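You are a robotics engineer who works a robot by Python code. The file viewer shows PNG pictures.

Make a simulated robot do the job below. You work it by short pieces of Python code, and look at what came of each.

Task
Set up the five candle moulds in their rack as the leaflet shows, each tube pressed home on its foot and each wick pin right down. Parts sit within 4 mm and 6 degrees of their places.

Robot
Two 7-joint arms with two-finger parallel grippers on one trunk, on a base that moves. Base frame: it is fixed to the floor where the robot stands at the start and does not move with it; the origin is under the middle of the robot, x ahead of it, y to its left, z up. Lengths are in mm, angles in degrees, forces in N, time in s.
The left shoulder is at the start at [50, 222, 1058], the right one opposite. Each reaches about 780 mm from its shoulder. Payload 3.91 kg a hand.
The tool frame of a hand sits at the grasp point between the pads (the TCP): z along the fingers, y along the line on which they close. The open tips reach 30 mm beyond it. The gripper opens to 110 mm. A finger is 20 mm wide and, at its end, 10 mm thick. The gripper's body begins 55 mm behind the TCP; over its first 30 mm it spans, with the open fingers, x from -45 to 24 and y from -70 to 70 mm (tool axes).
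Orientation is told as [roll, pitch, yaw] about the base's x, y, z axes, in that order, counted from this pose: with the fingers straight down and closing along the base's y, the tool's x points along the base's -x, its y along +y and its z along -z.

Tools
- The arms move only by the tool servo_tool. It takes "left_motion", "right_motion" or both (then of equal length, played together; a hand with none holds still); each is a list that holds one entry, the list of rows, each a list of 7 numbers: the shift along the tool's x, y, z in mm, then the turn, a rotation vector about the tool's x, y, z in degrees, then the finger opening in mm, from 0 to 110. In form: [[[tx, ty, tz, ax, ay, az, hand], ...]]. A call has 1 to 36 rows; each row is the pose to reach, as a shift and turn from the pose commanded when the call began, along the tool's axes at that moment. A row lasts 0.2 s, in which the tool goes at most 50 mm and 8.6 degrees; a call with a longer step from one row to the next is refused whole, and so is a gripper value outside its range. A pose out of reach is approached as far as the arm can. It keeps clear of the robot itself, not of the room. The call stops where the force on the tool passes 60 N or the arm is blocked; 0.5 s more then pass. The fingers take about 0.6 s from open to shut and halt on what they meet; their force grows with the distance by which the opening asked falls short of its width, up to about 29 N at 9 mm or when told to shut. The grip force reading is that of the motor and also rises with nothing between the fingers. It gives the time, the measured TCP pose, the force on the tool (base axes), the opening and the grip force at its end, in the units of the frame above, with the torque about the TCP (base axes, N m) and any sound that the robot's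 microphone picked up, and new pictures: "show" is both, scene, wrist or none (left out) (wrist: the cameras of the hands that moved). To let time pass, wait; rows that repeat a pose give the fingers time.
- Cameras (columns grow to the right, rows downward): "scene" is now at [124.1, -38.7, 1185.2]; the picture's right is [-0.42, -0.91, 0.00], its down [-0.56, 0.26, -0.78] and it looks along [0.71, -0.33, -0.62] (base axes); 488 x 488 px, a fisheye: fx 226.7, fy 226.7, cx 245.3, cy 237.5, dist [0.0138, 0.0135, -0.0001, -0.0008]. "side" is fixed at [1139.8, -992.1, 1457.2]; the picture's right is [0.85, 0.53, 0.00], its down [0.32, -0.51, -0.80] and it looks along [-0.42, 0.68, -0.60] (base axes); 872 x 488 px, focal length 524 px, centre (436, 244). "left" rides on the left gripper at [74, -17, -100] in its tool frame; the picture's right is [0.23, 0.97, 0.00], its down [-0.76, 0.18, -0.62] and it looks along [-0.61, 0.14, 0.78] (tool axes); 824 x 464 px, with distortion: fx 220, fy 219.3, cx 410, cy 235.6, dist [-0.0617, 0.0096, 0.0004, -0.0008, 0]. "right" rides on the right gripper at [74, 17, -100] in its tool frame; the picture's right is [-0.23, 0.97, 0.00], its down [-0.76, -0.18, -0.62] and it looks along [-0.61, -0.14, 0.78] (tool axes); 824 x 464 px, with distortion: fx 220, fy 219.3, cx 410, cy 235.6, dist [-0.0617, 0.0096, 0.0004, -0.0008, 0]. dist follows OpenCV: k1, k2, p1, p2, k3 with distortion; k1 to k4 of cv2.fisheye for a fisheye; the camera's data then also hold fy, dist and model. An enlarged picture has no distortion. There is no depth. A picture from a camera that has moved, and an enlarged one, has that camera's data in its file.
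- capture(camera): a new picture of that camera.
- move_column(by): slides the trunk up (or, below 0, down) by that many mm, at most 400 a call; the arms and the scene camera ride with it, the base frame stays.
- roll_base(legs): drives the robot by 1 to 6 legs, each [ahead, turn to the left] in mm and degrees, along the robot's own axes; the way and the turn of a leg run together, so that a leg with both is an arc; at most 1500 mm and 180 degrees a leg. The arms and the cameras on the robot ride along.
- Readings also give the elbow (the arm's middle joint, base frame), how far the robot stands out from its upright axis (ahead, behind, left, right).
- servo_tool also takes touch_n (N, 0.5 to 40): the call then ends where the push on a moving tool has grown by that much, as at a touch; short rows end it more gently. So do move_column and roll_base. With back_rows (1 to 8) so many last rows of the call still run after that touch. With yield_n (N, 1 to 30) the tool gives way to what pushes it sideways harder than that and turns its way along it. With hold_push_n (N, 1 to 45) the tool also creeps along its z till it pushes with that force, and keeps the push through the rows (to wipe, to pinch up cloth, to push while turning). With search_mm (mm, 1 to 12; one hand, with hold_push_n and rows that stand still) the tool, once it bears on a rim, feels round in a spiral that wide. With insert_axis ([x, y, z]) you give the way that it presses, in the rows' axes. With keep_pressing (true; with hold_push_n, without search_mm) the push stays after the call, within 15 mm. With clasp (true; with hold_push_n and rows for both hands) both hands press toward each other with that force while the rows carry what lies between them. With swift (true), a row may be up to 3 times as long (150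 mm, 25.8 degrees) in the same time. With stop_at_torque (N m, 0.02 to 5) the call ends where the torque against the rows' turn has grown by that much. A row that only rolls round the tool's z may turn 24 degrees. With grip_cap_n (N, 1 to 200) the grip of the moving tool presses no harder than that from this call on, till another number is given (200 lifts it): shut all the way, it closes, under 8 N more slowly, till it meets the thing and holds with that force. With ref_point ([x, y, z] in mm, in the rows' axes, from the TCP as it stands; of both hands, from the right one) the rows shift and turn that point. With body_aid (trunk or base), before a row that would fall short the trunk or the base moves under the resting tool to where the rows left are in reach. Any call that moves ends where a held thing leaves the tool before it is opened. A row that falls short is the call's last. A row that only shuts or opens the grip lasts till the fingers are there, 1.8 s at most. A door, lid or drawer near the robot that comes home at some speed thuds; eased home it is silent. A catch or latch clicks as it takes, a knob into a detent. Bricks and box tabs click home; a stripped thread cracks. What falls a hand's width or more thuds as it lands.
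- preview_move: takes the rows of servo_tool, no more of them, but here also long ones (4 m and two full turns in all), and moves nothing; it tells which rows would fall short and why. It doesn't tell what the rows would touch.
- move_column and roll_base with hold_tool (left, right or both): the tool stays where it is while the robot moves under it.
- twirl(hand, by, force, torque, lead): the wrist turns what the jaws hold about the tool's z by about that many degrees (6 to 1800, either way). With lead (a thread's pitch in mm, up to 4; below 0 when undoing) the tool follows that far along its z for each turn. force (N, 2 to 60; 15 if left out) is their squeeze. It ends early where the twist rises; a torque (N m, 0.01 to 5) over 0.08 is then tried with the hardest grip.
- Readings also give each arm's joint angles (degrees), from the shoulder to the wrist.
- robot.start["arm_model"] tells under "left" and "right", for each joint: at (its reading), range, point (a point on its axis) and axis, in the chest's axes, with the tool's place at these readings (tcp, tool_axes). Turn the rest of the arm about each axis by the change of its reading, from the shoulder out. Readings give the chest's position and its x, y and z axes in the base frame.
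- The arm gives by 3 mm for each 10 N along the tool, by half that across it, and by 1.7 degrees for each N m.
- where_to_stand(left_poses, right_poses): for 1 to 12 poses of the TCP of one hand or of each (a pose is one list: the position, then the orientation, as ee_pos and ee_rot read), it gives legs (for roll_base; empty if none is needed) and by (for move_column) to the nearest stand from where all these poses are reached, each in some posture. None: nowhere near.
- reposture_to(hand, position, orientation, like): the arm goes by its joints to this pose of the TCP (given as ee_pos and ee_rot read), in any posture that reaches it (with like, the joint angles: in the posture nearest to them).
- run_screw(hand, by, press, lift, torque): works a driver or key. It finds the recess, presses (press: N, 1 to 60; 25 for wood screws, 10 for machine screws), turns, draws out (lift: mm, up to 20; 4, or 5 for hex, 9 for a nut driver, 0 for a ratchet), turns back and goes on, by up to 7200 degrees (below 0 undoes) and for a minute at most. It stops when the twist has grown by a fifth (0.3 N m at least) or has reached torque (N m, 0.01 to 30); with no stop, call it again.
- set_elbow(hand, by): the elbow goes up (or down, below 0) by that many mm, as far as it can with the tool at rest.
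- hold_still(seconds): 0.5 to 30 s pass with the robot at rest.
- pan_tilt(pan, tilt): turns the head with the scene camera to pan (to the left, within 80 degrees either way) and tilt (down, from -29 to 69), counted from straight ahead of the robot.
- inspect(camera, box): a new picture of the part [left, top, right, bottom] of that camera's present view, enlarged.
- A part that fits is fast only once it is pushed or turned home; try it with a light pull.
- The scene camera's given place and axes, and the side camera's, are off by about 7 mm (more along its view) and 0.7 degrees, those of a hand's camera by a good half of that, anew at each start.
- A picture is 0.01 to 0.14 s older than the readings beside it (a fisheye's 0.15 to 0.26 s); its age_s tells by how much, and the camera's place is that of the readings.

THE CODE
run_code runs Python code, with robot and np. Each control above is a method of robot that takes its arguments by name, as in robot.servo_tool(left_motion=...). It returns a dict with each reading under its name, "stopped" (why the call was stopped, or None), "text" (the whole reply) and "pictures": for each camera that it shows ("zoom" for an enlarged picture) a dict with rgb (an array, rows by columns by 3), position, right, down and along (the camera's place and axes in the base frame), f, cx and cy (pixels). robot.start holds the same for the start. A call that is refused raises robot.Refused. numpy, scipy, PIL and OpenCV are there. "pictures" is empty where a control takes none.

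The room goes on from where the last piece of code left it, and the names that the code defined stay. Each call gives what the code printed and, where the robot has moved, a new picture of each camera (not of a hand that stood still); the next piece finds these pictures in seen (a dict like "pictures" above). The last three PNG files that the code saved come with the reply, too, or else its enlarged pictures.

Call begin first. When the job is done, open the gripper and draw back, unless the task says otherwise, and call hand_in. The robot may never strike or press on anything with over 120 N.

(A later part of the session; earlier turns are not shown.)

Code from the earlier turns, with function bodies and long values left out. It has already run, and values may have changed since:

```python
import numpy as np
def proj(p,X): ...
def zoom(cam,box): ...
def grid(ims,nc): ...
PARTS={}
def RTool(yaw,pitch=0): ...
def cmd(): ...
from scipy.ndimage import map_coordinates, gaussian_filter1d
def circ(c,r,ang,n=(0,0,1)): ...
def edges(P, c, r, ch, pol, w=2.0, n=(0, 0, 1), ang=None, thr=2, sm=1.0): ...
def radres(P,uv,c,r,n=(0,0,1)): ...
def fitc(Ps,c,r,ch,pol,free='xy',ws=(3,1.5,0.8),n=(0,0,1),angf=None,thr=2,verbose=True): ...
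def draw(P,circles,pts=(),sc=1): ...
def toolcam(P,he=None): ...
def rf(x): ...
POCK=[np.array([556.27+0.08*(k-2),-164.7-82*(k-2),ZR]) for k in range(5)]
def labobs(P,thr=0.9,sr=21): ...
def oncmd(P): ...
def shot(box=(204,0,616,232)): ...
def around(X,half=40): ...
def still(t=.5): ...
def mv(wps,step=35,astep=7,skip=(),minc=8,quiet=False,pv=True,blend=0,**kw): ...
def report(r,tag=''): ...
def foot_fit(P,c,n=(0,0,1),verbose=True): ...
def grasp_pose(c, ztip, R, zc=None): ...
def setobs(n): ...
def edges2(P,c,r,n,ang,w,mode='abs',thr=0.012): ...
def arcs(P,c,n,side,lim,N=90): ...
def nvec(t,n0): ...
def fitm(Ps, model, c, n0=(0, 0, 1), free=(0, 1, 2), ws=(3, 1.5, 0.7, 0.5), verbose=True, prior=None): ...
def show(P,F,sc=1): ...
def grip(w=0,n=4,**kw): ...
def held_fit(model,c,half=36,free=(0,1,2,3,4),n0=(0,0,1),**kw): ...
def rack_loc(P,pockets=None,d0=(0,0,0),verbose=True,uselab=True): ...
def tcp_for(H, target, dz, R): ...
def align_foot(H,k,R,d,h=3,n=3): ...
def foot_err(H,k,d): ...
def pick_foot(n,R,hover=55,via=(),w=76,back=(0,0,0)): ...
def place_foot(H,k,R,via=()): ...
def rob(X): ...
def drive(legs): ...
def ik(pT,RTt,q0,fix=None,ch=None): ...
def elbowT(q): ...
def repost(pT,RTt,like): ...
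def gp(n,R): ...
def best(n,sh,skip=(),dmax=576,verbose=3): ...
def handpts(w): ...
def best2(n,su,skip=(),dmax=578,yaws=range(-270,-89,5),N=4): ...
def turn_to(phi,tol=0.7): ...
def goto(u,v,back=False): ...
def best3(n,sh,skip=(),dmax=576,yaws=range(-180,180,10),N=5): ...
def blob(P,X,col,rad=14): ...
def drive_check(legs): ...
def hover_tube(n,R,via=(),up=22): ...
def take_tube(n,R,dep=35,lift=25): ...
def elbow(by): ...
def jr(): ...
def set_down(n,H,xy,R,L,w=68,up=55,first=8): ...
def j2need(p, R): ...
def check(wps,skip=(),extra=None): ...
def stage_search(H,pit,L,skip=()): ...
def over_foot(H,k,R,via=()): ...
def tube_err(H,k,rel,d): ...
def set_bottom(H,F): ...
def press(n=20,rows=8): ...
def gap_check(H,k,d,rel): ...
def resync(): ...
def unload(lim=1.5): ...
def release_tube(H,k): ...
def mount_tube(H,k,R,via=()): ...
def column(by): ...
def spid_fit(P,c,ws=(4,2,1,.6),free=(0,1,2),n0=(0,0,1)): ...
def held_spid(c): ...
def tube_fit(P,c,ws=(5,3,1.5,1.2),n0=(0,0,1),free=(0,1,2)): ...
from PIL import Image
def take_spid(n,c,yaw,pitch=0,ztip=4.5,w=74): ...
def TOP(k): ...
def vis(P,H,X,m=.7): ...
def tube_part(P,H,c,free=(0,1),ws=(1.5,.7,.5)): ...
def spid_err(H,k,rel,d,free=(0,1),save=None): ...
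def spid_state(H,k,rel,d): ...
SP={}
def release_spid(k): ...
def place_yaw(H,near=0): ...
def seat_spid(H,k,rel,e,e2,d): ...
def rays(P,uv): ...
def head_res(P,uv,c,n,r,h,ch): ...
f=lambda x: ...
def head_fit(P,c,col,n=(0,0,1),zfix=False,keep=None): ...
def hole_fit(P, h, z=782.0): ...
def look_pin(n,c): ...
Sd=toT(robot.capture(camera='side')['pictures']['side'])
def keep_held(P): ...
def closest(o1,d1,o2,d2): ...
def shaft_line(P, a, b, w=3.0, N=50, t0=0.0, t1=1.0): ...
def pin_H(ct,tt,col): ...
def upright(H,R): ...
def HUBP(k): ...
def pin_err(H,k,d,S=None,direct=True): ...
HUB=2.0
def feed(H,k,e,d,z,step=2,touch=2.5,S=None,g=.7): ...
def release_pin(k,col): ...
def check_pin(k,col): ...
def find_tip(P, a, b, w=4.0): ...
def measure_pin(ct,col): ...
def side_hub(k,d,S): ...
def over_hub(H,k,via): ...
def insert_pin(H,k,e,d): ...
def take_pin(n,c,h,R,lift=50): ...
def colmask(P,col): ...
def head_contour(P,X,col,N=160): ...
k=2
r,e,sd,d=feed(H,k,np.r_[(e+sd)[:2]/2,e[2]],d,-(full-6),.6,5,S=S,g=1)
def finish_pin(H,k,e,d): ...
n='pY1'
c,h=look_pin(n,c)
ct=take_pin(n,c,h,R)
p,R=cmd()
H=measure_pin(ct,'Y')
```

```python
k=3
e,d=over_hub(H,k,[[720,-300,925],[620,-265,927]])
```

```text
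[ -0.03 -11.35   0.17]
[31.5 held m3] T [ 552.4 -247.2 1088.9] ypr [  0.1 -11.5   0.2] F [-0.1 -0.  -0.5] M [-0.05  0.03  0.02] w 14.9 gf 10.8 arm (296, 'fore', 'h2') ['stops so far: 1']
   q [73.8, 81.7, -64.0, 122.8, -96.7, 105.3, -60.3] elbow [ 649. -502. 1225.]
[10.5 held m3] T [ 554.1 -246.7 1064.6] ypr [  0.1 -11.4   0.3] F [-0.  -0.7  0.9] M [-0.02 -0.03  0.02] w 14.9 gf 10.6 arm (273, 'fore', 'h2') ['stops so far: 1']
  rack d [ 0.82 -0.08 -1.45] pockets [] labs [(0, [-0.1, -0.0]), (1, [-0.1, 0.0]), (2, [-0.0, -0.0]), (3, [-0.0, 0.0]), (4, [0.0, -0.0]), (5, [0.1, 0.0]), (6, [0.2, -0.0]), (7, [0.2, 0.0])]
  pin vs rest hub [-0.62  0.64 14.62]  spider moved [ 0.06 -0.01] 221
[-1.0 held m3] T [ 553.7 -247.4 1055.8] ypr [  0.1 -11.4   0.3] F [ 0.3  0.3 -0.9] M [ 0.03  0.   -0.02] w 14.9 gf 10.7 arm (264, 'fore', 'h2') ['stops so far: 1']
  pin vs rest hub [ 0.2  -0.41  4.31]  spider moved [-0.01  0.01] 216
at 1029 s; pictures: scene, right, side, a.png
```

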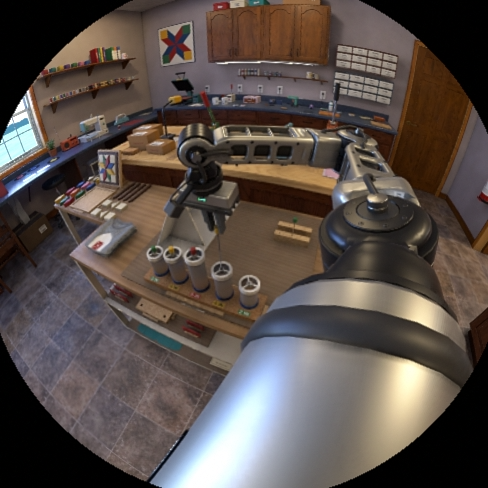

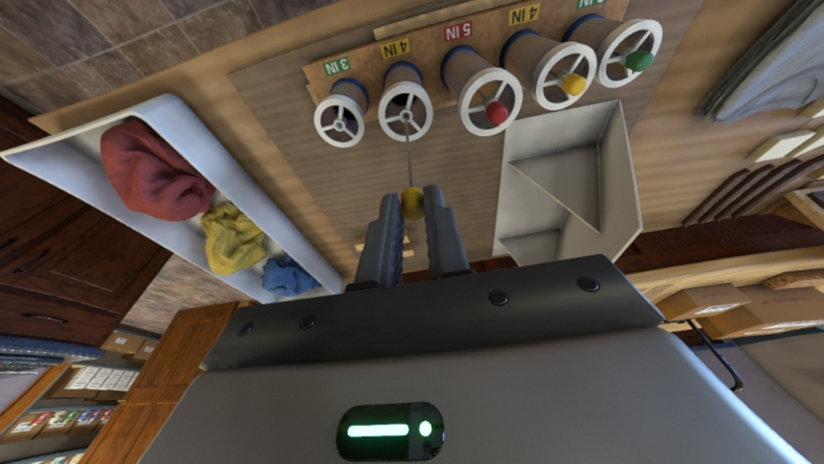

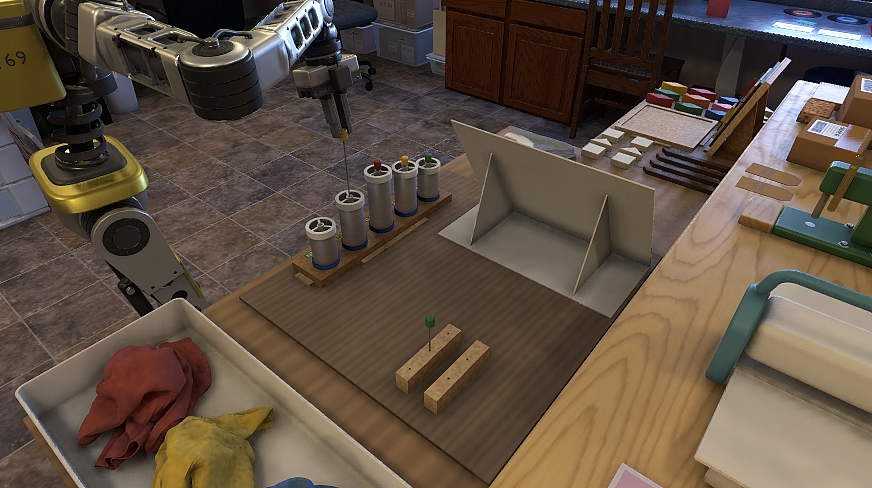

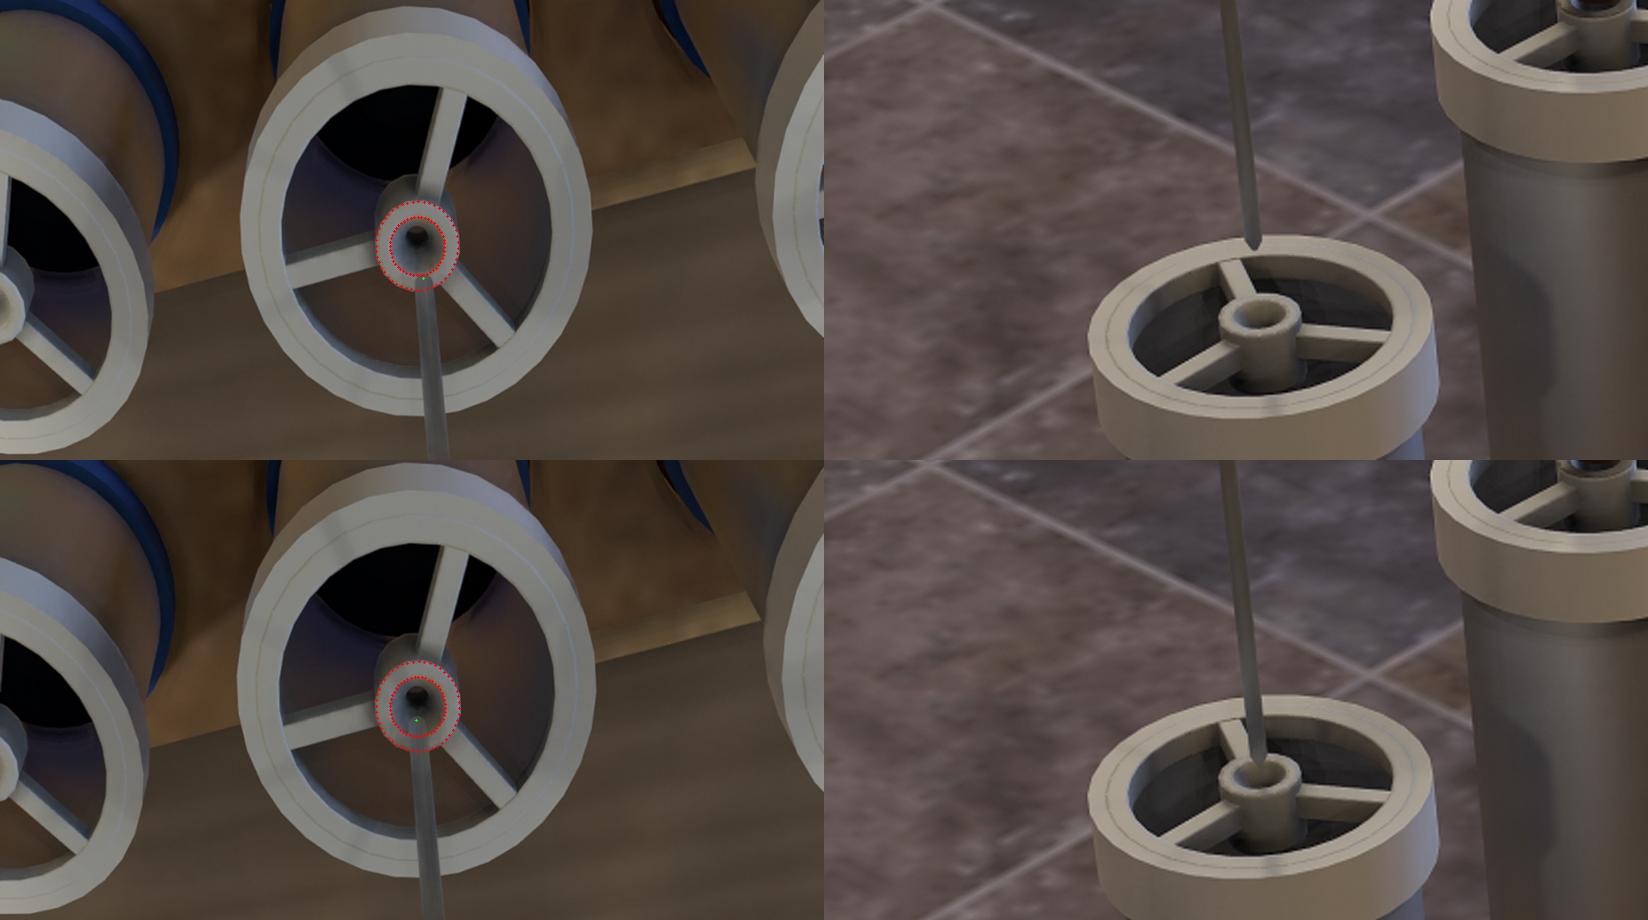

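```python
def insert_pin(H,k,e,d):
    S=[];full=H['L']-22.8
    r,e,sd,d=feed(H,k,e,d,-18,1.2,2,S=S);assert not r['stopped'] and np.linalg.norm(sd[:2])<2.5
    for z in np.linspace(-18,-(full-29),int(np.ceil((full-47)/26))+1)[1:]:
        r,e,sd,d=feed(H,k,np.r_[(e+sd)[:2]/2,e[2]],d,z,g=.9);assert not r['stopped'] and np.linalg.norm(sd[:2])<2.5
    r,e,sd,d=feed(H,k,np.r_[(e+sd)[:2]/2,e[2]],d,-(full-6),1.2,S=S)
    if r['stopped']: r,e,sd,d=feed(H,k,np.r_[(e+sd)[:2]/2,e[2]],d,-(full-6),.6,5,S=S,g=1)
    Image.fromarray(grid(S,2)).save('a.png');assert not r['stopped']
    finish_pin(H,k,e,d)
insert_pin(H,k,e,d)
```

```text
[-23.3 held m3] T [ 554.1 -246.9 1032. ] ypr [  0.1 -11.4   0.3] F [ 0.4  0.4 -0.4] M [0.01 0.   0.03] w 14.9 gf 11.0 arm (242, 'fore', 'h2') ['stops so far: 1']
  pin vs rest hub [  0.18  -0.8  -18.43]  spider moved [ 0.19 -0.51] 216
[-28.6 held m3] T [ 554.  -248.  1008.3] ypr [  0.1 -11.4   0.3] F [ 0.2  0.1 -0.3] M [ 0.02 -0.03  0.  ] w 14.9 gf 11.4 arm (219, 'fore', 'h2') ['stops so far: 1']
  pin vs rest hub [  0.5   -0.64 -42.79]  spider moved [ 0.52 -0.38] 219
[-28.7 held m3] T [ 554.5 -245.5  980. ] ypr [  0.1 -11.4   0.3] F [-0.5 -0.5 -0.9] M [0.02 0.02 0.01] w 14.9 gf 11.2 arm (195, 'fore', 'h2') ['stops so far: 1']
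  pin vs rest hub [ -0.24   0.82 -69.01]  spider moved [0.34 0.49] 219
[-29.3 held m3] T [ 553.1 -248.1  958.5] ypr [  0.1 -11.4   0.3] F [-0.5  0.3  0.1] M [0.01 0.02 0.01] w 14.9 gf 10.3 arm (173, 'fore', 'h2') ['stops so far: 1']
  pin vs rest hub [ -0.15  -0.19 -92.58]  spider moved [ 0.8  -0.12] 190
[-29.3 held m3] T [ 554.  -247.7  932.6] ypr [  0.1 -11.4   0.3] F [-0.3 -0.7  0.3] M [ 0.04 -0.07  0.02] w 14.9 gf 11.2 arm (149, 'fore', 'h2') ['stops so far: 1']
  pin vs rest hub [  -0.54   -0.54 -118.07]  spider moved [ 0.95 -0.61] 139
[-29.3 held m3] T [ 552.4 -247.7  929.6] ypr [  0.1 -11.5   0.3] F [0.2 0.7 0.3] M [0.03 0.   0.  ] w 14.9 gf 11.2 arm (146, 'fore', 'h2') ['stops so far: 1', "stopped in row 11 (right hand): the force on the tool changed by as much as was asked; the commanded pose now lies on the row's line, as far along as "]
  pin vs rest hub [  -0.77   -0.61 -121.07]  spider moved [ 0.99 -0.54] 132
head top above ring 26.49
  unloaded 0.3
[6.6 fing h3] T [ 553.8 -247.9  962.7] ypr [  0.2 -11.6  -0. ] F [ 0.5  0.1 -0.3] M [0.01 0.02 0.  ] w 29.8 gf 0.1 arm (176, 'fore', 'h2') ['stops so far: 1']
  fit [ 557.3  -246.13  886.31    0.      0.  ] inl 206 / 220 med [-0.08, 0.08]
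  head [ 556.53 -246.02  912.55] inl 159 / 160
  head top above ring [-0.76  0.1  26.24] ring rel [  1.77  -1.55 115.64] [  0.65  -0.39 116.53]
at 1056 s; pictures: scene, right, side, a.png
```

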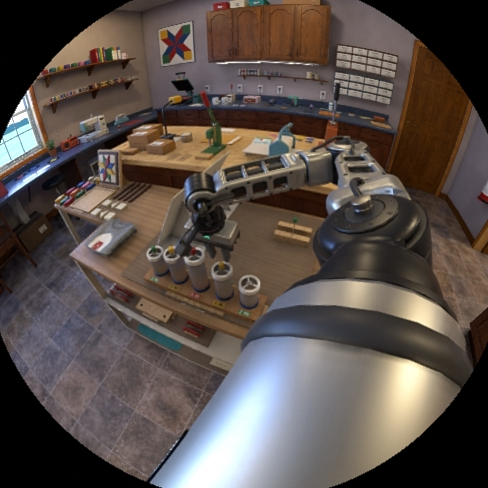

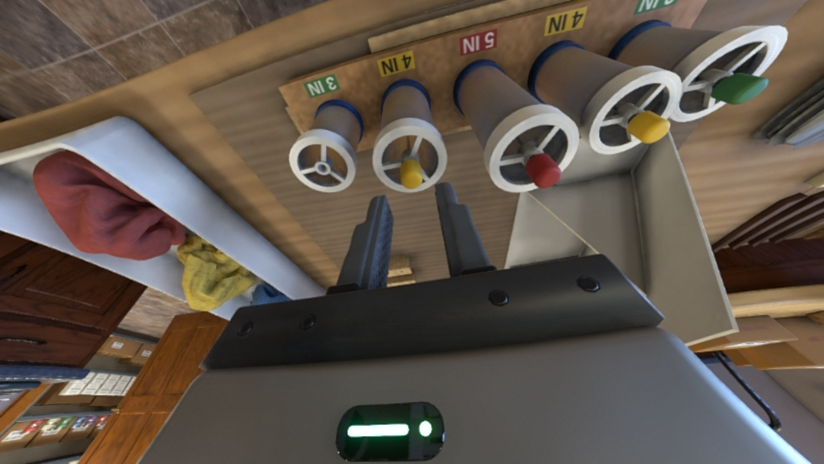

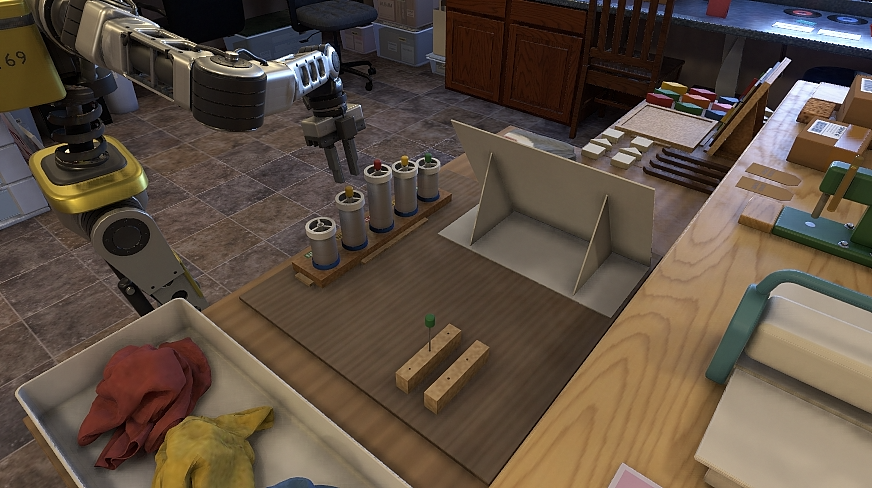

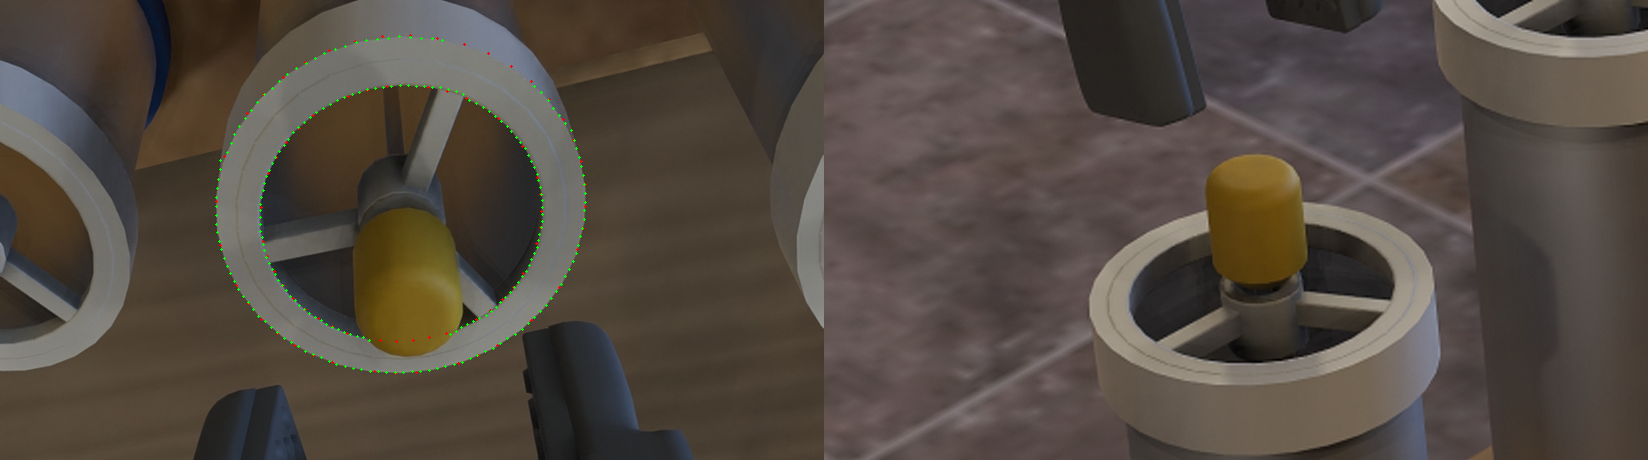

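```python
n='pG1';c=PARTS[n]+[0,-.5,-.8];R=RTool(0,-10)
mv([(np.array([556,-250,990.]),R,32),(np.array([700,-320,985.]),R)],step=22,minc=10,blend=.4);jr()
mv([(grasp_pose(c,c[2]+50,R,c[2]+50)-[40,0,0],R),(grasp_pose(c,c[2]+30,R,c[2]-8),R),(grasp_pose(c,c[2]+10,R,c[2]-8),R)],step=16,minc=6,blend=.4);jr()
c0=c.copy();c,h=look_pin(n,c)
assert np.linalg.norm(c-c0)<4 and np.linalg.norm((c-h)[:2])<4
Image.open('a.png').save('b.png')
ct=take_pin(n,c,h,R)
p,R=cmd()
mv([(p+[-10,0,12],None),(p+[-70,10,18],None),(p+[-95,55,22],None)],step=14,minc=10)
H=measure_pin(ct,'G')
```

```text
[31.9 fing h3] T [ 699.8 -319.7  984.7] ypr [-0.2 -9.9 -0.2] F [-0.8 -0.2 -0.2] M [-0.04  0.01  0.02] w 31.7 gf 0.0 arm (237, 'fore', 'h3') ['stops so far: 1']
   q [54.8, 102.2, -72.8, 108.1, -99.1, 71.6, -88.3] elbow [ 637. -591. 1264.]
[10.3 fing pG1] T [ 876.3 -385.5  910.5] ypr [-0.2 -9.9 -0.2] F [ 0.6 -0.6 -0.9] M [0.03 0.01 0.02] w 31.7 gf 0.2 arm (177, 'fore', 'pG1') ['stops so far: 1']
   q [50.6, 92.1, -84.5, 60.4, -79.1, 55.1, -130.5] elbow [ 646. -551. 1231.]
  head [ 884.86 -386.12  869.89] inl 140 / 160
  hole [ 884.02 -384.    782.  ] width 4.0
[70.7 fing b1] T [ 881.7 -383.6  886.5] ypr [ 0.4 -9.9 -0.2] F [-0.1  0.3  0. ] M [-0.01 -0.02  0.01] w 31.7 gf 0.1 arm (152, 'fore', 'pG1') ['stops so far: 1']
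[70.7 fing b1] T [ 881.6 -383.7  886.5] ypr [ 0.4 -9.9 -0.2] F [0.8 0.9 0.2] M [-0.03 -0.03 -0.01] w 14.7 gf 10.4 arm (240, 'fore', 'b1') ['stops so far: 1']
[81.3 fing b1] T [ 881.6 -384.   917.8] ypr [ 0.4 -9.9 -0.2] F [ 0.2 -0.3  0.2] M [ 0.   -0.01  0.01] w 14.7 gf 10.6 arm (272, 'fore', 'b1') ['stops so far: 1']
[111.7 fing b1] T [ 882.8 -385.   935.3] ypr [ 0.4 -9.9 -0.2] F [-1.   0.1 -0.5] M [ 0.01 -0.02 -0.04] w 14.7 gf 10.5 arm (289, 'fore', 'b1') ['stops so far: 1']
[21.9 held b1] T [ 787.6 -330.9  958.7] ypr [ 0.2 -9.9  0. ] F [-0.3 -0.  -0.4] M [ 0.04  0.03 -0.01] w 14.7 gf 10.9 arm (261, 'fore', 'h3') ['stops so far: 1']
  head [ 790.26 -329.08  941.37] inl 57 / 56
  head tool [-1.01  0.24 17.  ] tip-head [  -2.51    1.2  -117.8 ] tri [  -3.72    1.38 -114.83] [  -4.27    0.64 -115.01] side slope/offset [-1.13 -0.47]
at 1075 s; pictures: scene, right, side, b.png, a.png
```

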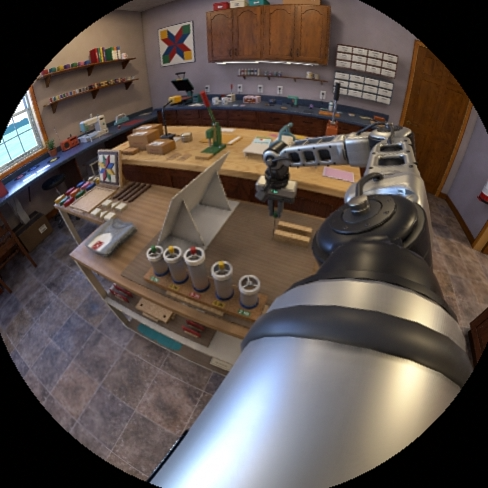

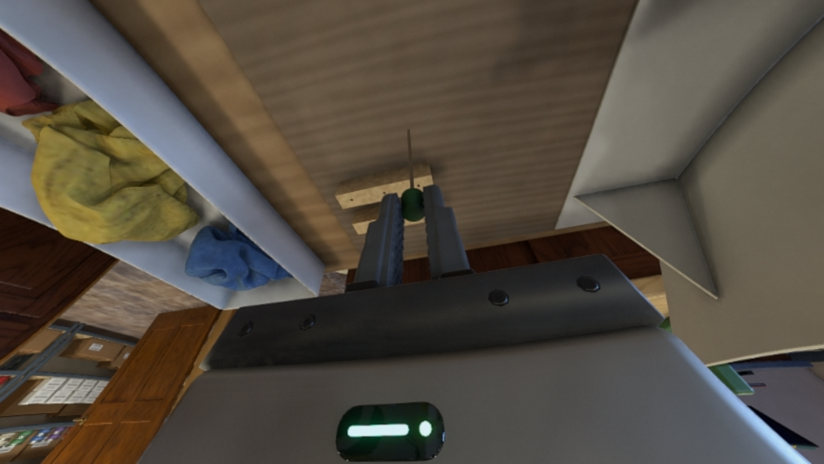

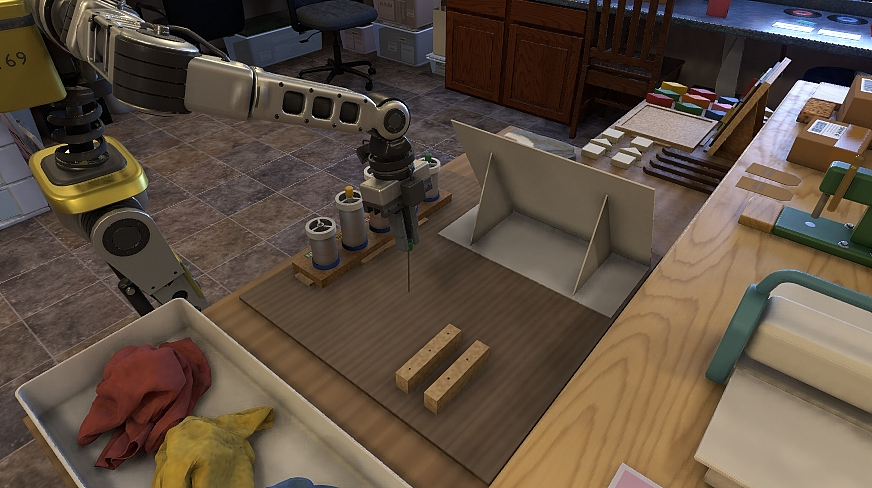

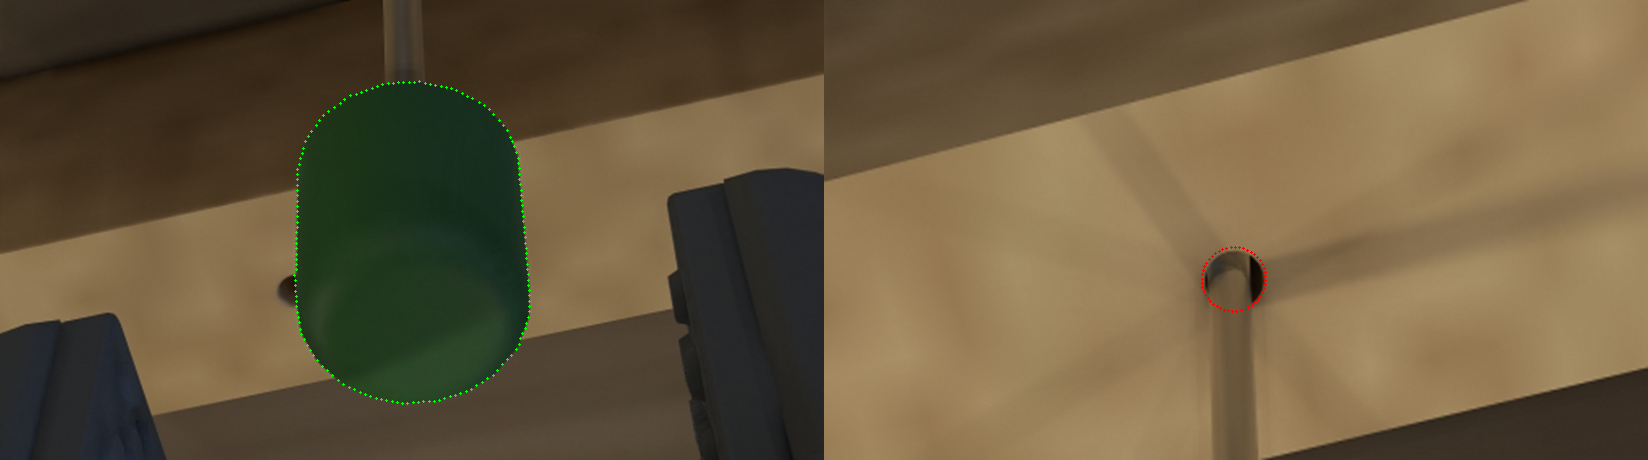

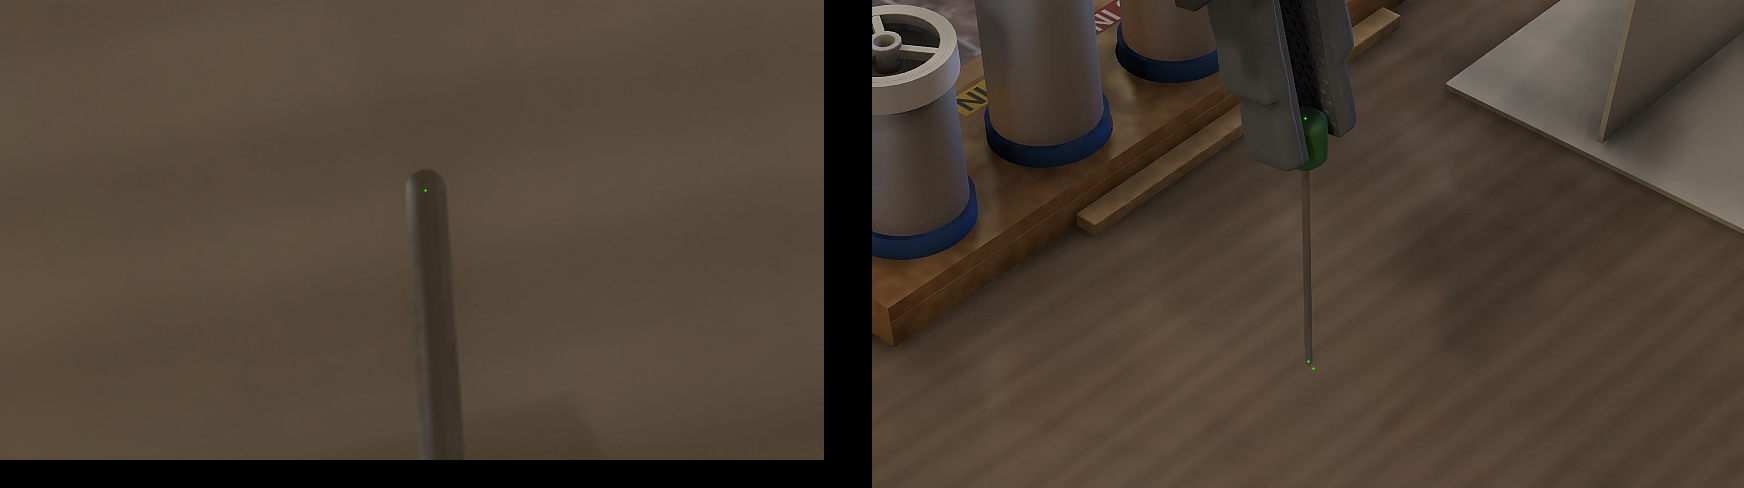

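```python
k=4
e,d=over_hub(H,k,[[720,-330,900],[620,-332,902]])
```

```text
[  0.11 -10.93  -0.6 ]
[32.0 held m4] T [ 554.  -329.6 1037.7] ypr [  0.4 -11.   -0.6] F [ 0.4 -0.4  0.5] M [-0.03 -0.04 -0.01] w 14.7 gf 10.8 arm (272, 'fore', 'h3') ['stops so far: 1']
   q [58.9, 100.8, -63.8, 137.5, -98.7, 88.8, -60.4] elbow [ 639. -587. 1262.]
[11.0 held m4] T [ 554.5 -328.9 1017. ] ypr [  0.3 -10.9  -0.6] F [-0.2 -0.  -0.3] M [-0.01 -0.04  0.  ] w 14.7 gf 11.2 arm (251, 'fore', 'h3') ['stops so far: 1']
  rack d [ 1.44  1.58 -1.68] pockets [] labs [(0, [-0.2, -0.0]), (1, [-0.1, 0.0]), (2, [-0.0, -0.0]), (3, [0.1, -0.0]), (4, [0.2, -0.0]), (5, [0.3, 0.0])]
  pin vs rest hub [-1.07 -1.73 16.07]  spider moved [-0.4  -0.27] 219
[-0.8 held m4] T [ 553.9 -327.5 1003.6] ypr [  0.4 -10.9  -0.6] F [ 0.7 -0.6 -0.8] M [0.02 0.03 0.01] w 14.7 gf 10.3 arm (238, 'fore', 'h3') ['stops so far: 1']
  pin vs rest hub [-0.4  -0.18  3.73]  spider moved [-0.09  0.01] 220
at 1083 s; pictures: scene, right, side, a.png
```

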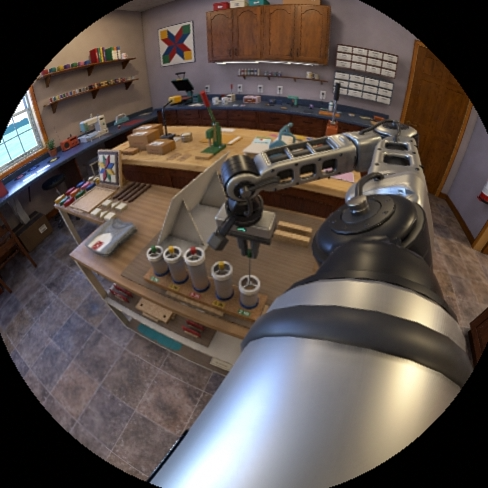

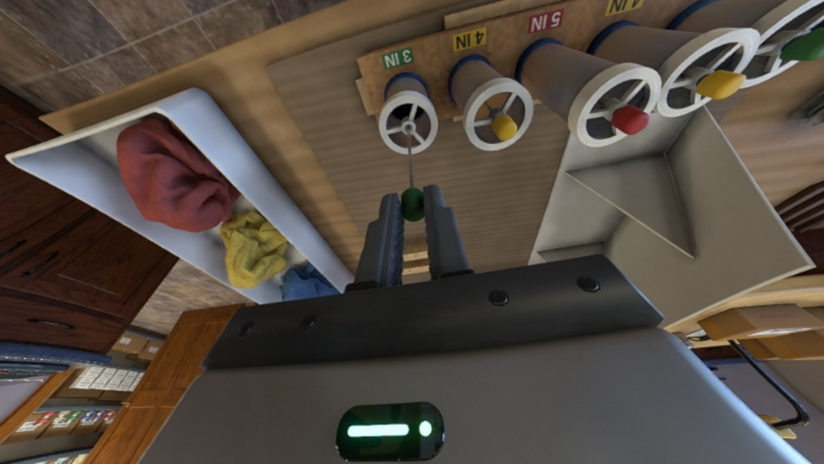

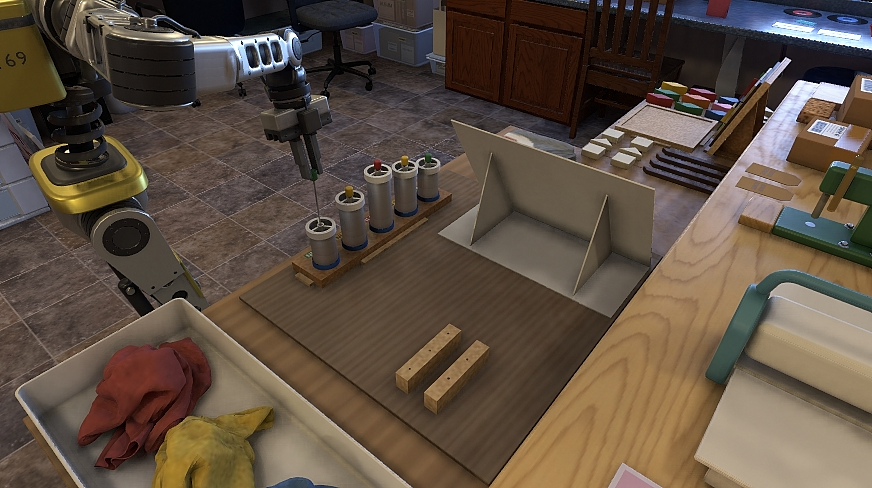

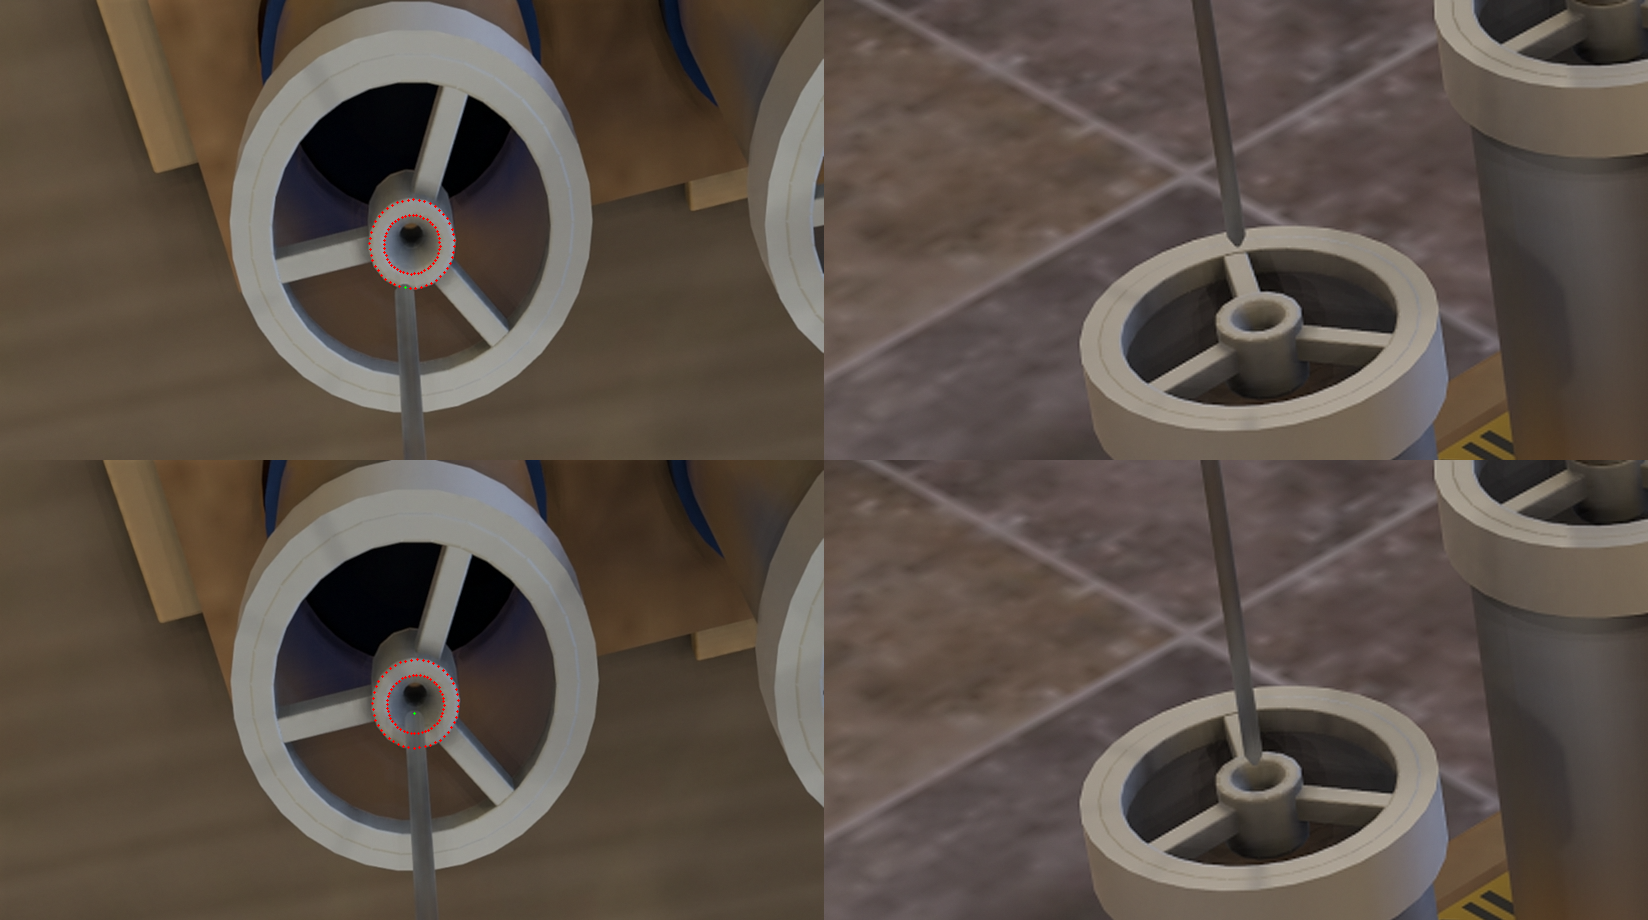

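```python
insert_pin(H,k,e,d);jr()
```

```text
[-22.5 held m4] T [ 553.9 -328.1  981.5] ypr [  0.2 -10.7  -0.6] F [ 0.3  0.3 -0.4] M [ 0.03 -0.01 -0.02] w 14.7 gf 11.4 arm (218, 'fore', 'h3') ['stops so far: 1']
  pin vs rest hub [  0.01   0.01 -18.3 ]  spider moved [ 0.17 -0.02] 218
[-27.2 held m4] T [ 553.9 -328.1  956.9] ypr [  0.3 -10.7  -0.5] F [-0.4 -0.9 -0.3] M [-0.    0.03  0.02] w 14.7 gf 10.6 arm (193, 'fore', 'h3') ['stops so far: 1']
  pin vs rest hub [  0.18   0.49 -43.78]  spider moved [0.3 0.2] 219
[-27.7 held m4] T [ 554.7 -328.1  932.9] ypr [  0.3 -10.7  -0.5] F [-0.1  0.3 -0.3] M [0.01 0.01 0.  ] w 14.7 gf 10.7 arm (172, 'fore', 'h3') ['stops so far: 1']
  pin vs rest hub [  0.67  -0.2  -67.55]  spider moved [ 1.31 -0.36] 189
[-27.8 held m4] T [ 553.2 -327.1  910. ] ypr [  0.2 -10.7  -0.6] F [ 0.1 -0.2 -0.2] M [0.01 0.03 0.01] w 14.7 gf 10.6 arm (149, 'fore', 'h3') ['stops so far: 1']
  pin vs rest hub [ -0.5    0.63 -91.85]  spider moved [0.4  0.16] 138
[-27.8 held m4] T [ 552.  -326.9  904.2] ypr [  0.2 -10.7  -0.6] F [-0.8 -0.4  1.2] M [-0.02 -0.    0.  ] w 14.6 gf 10.5 arm (144, 'fore', 'h3') ['stops so far: 1', "stopped in row 13 (right hand): the force on the tool changed by as much as was asked; the commanded pose now lies on the row's line, as far along as "]
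  pin vs rest hub [ -0.55   0.74 -96.57]  spider moved [0.39 0.23] 135
head top above ring 25.57
  unloaded 0.8
[5.4 fing h4] T [ 553.3 -327.4  935.2] ypr [  0.3 -10.7  -0.6] F [-0.5  0.7 -0.2] M [0.01 0.01 0.01] w 29.8 gf 0.0 arm (174, 'fore', 'h3') ['stops so far: 1']
  fit [ 557.63 -326.71  862.15    0.      0.  ] inl 206 / 219 med [-0.07, 0.09]
  head [ 556.75 -325.89  888.01] inl 151 / 160
  head top above ring [-0.88  0.82 25.86] ring rel [ 0.68  0.34 91.3 ] [ 0.1   0.13 91.55]
   q [46.1, 94.0, -74.2, 132.0, -116.6, 74.2, -54.1] elbow [ 649. -557. 1238.]
at 1107 s; pictures: scene, right, side, a.png
```

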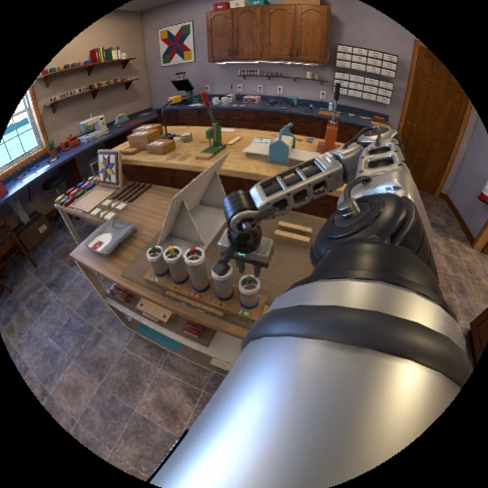

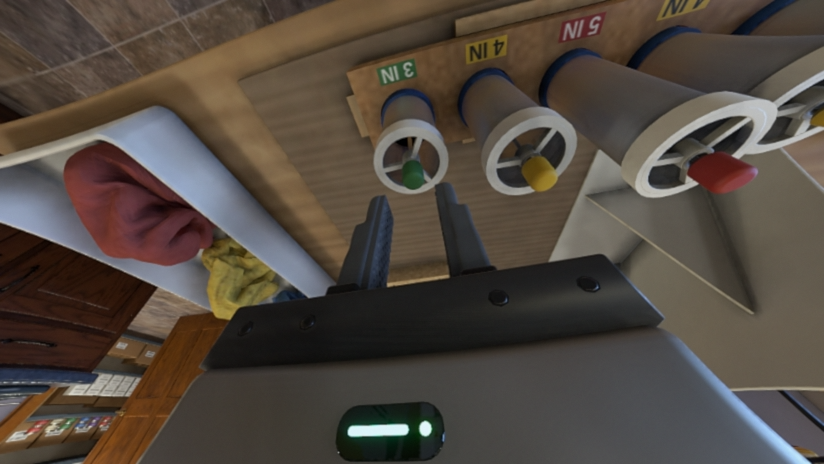

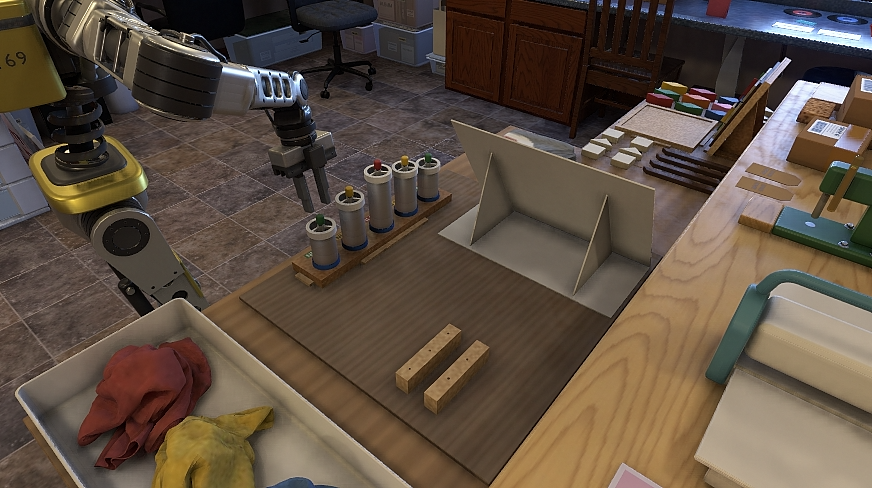

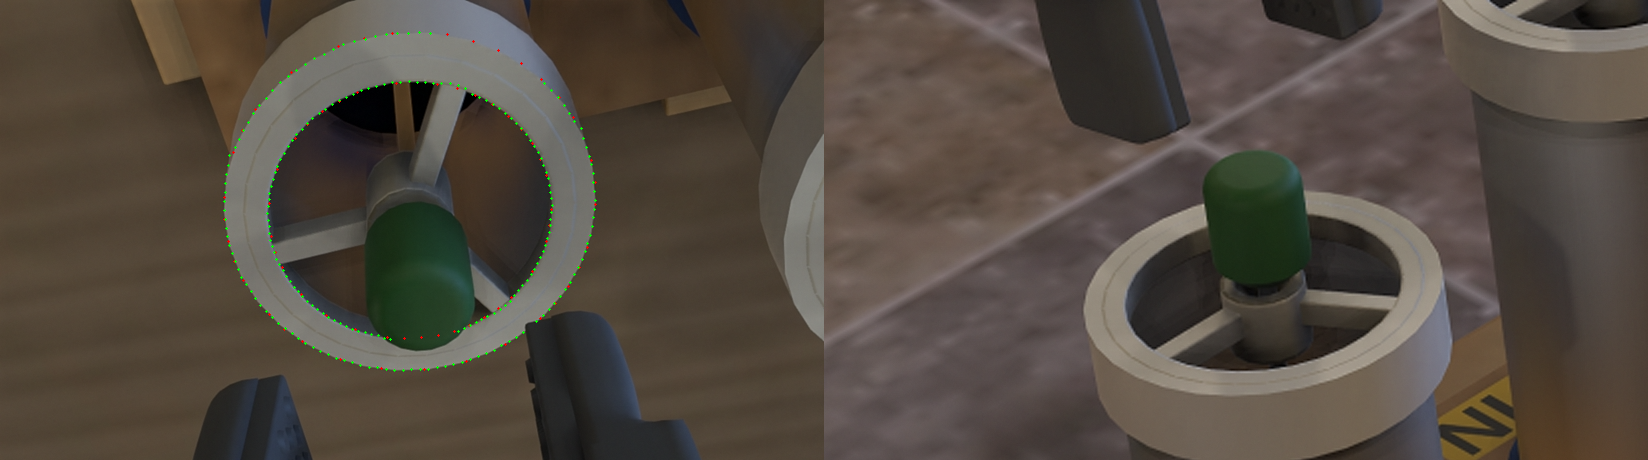

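```python
mv([(np.array([556,-328,1010.]),None,40),(np.array([600,-170,1070.]),RTool(0,0),90)],step=18,minc=5,blend=.4,grip_cap_n=200);jr()
still();Pw=shot();d=rack_loc(Pw,pockets=())
ang=np.linspace(0,2*np.pi,360,endpoint=False)
for k,col in enumerate('GYRYG'):
    t=POCK[k]+SP[k]+d;P=around([t,t+[0,0,24]],34)
    F=fitm([P],[(29.3,0,'-',0,0),(22.35,0,'+',0,0)],t,ws=(3,1.5,.7,.5),verbose=False)
    g=P['rgb'].mean(2).astype(float);prof=0
    for r_ in np.arange(14,20,1.):
        uv=proj(P,circ(F['c']-.3*F['n'],r_,ang,F['n']));prof=prof+map_coordinates(g,[uv[:,1],uv[:,0]],order=1)
    sc=[sum(prof[(a+120*j+np.arange(-6,7))%360].mean()-.5*prof[(a+120*j+np.r_[9:14,-13:-8])%360].mean()*2 for j in range(3)) for a in range(120)]
    Fh=head_fit(around(F['c']+[0,0,17],19),F['c']+[0,0,25],col)
    print(k,col,'ring rel pocket',(F['c']-POCK[k]-d).round(1),F['inl'],'spoke',int(np.argmax(sc)),'head-ring',(Fh['c']-F['c']).round(1))
O=around([POCK[0]+[0,0,110],POCK[4]+[0,0,110],POCK[0]+[-40,0,0],POCK[4]+[-40,0,0],POCK[2]+[0,0,165]],45)
Image.fromarray(O['rgb'][::-1,::-1].copy()).save('a.png')
S=[]
for X in(POCK[4]+[0,40,55],POCK[1]+[0,0,75]):
    uv=proj(Sd,X);S.append(zoom('side',(uv[0]-100,uv[1]-56,uv[0]+100,uv[1]+56))['rgb'])
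for X in(POCK[4]+[0,40,15],POCK[1]+[0,0,15]):
    uv=proj(Sd,X);S.append(zoom('side',(uv[0]-55,uv[1]-31,uv[0]+55,uv[1]+31))['rgb'])
Image.fromarray(grid(S,2)).save('b.png')
```

```text
[33.3 fing h4] T [ 600.6 -170.5 1071.1] ypr [-0.1  0.1 -0.1] F [-0.3 -0.1 -0.2] M [-0.01 -0.   -0.05] w 90.3 gf 0.0 arm (227, 'fore', 'leaf') ['stops so far: 1']
   q [69.3, 71.1, -57.8, 94.5, -95.6, 103.0, -77.7] elbow [ 639. -449. 1198.]
  rack d [-0.68  0.48 -2.19] pockets [] labs [(0, [0.3, 0.0]), (1, [0.3, 0.0]), (2, [0.2, -0.0]), (3, [0.1, 0.0]), (4, [0.0, -0.1]), (5, [-0.0, -0.0]), (6, [-0.2, -0.1]), (7, [-0.2, -0.0]), (8, [-0.2, 0.0]), (9, [-0.3, 0.1])]
  head [556.87  -1.76 887.56] inl 143 / 148
0 G ring rel pocket [ 0.9  0.  90.5] 232 spoke 30 head-ring [ 0.5 -1.6 27.2]
  head [556.84 -81.08 913.94] inl 131 / 140
1 Y ring rel pocket [  1.3   1.8 116.1] 230 spoke 30 head-ring [ 0.  -0.7 28. ]
  head [ 557.15 -162.8   938.61] inl 154 / 160
2 R ring rel pocket [  1.5   0.8 141.8] 233 spoke 29 head-ring [ 0.   0.6 27. ]
  head [ 557.66 -246.    912.87] inl 155 / 160
3 Y ring rel pocket [  1.5  -0.8 116.5] 212 spoke 28 head-ring [ 0.5  1.  26.6]
  head [ 557.72 -325.67  886.76] inl 152 / 160
4 G ring rel pocket [ 1.7  0.4 90.7] 230 spoke 31 head-ring [ 0.3  2.1 26.2]
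at 1110 s; pictures: scene, right, side, a.png, b.png
```

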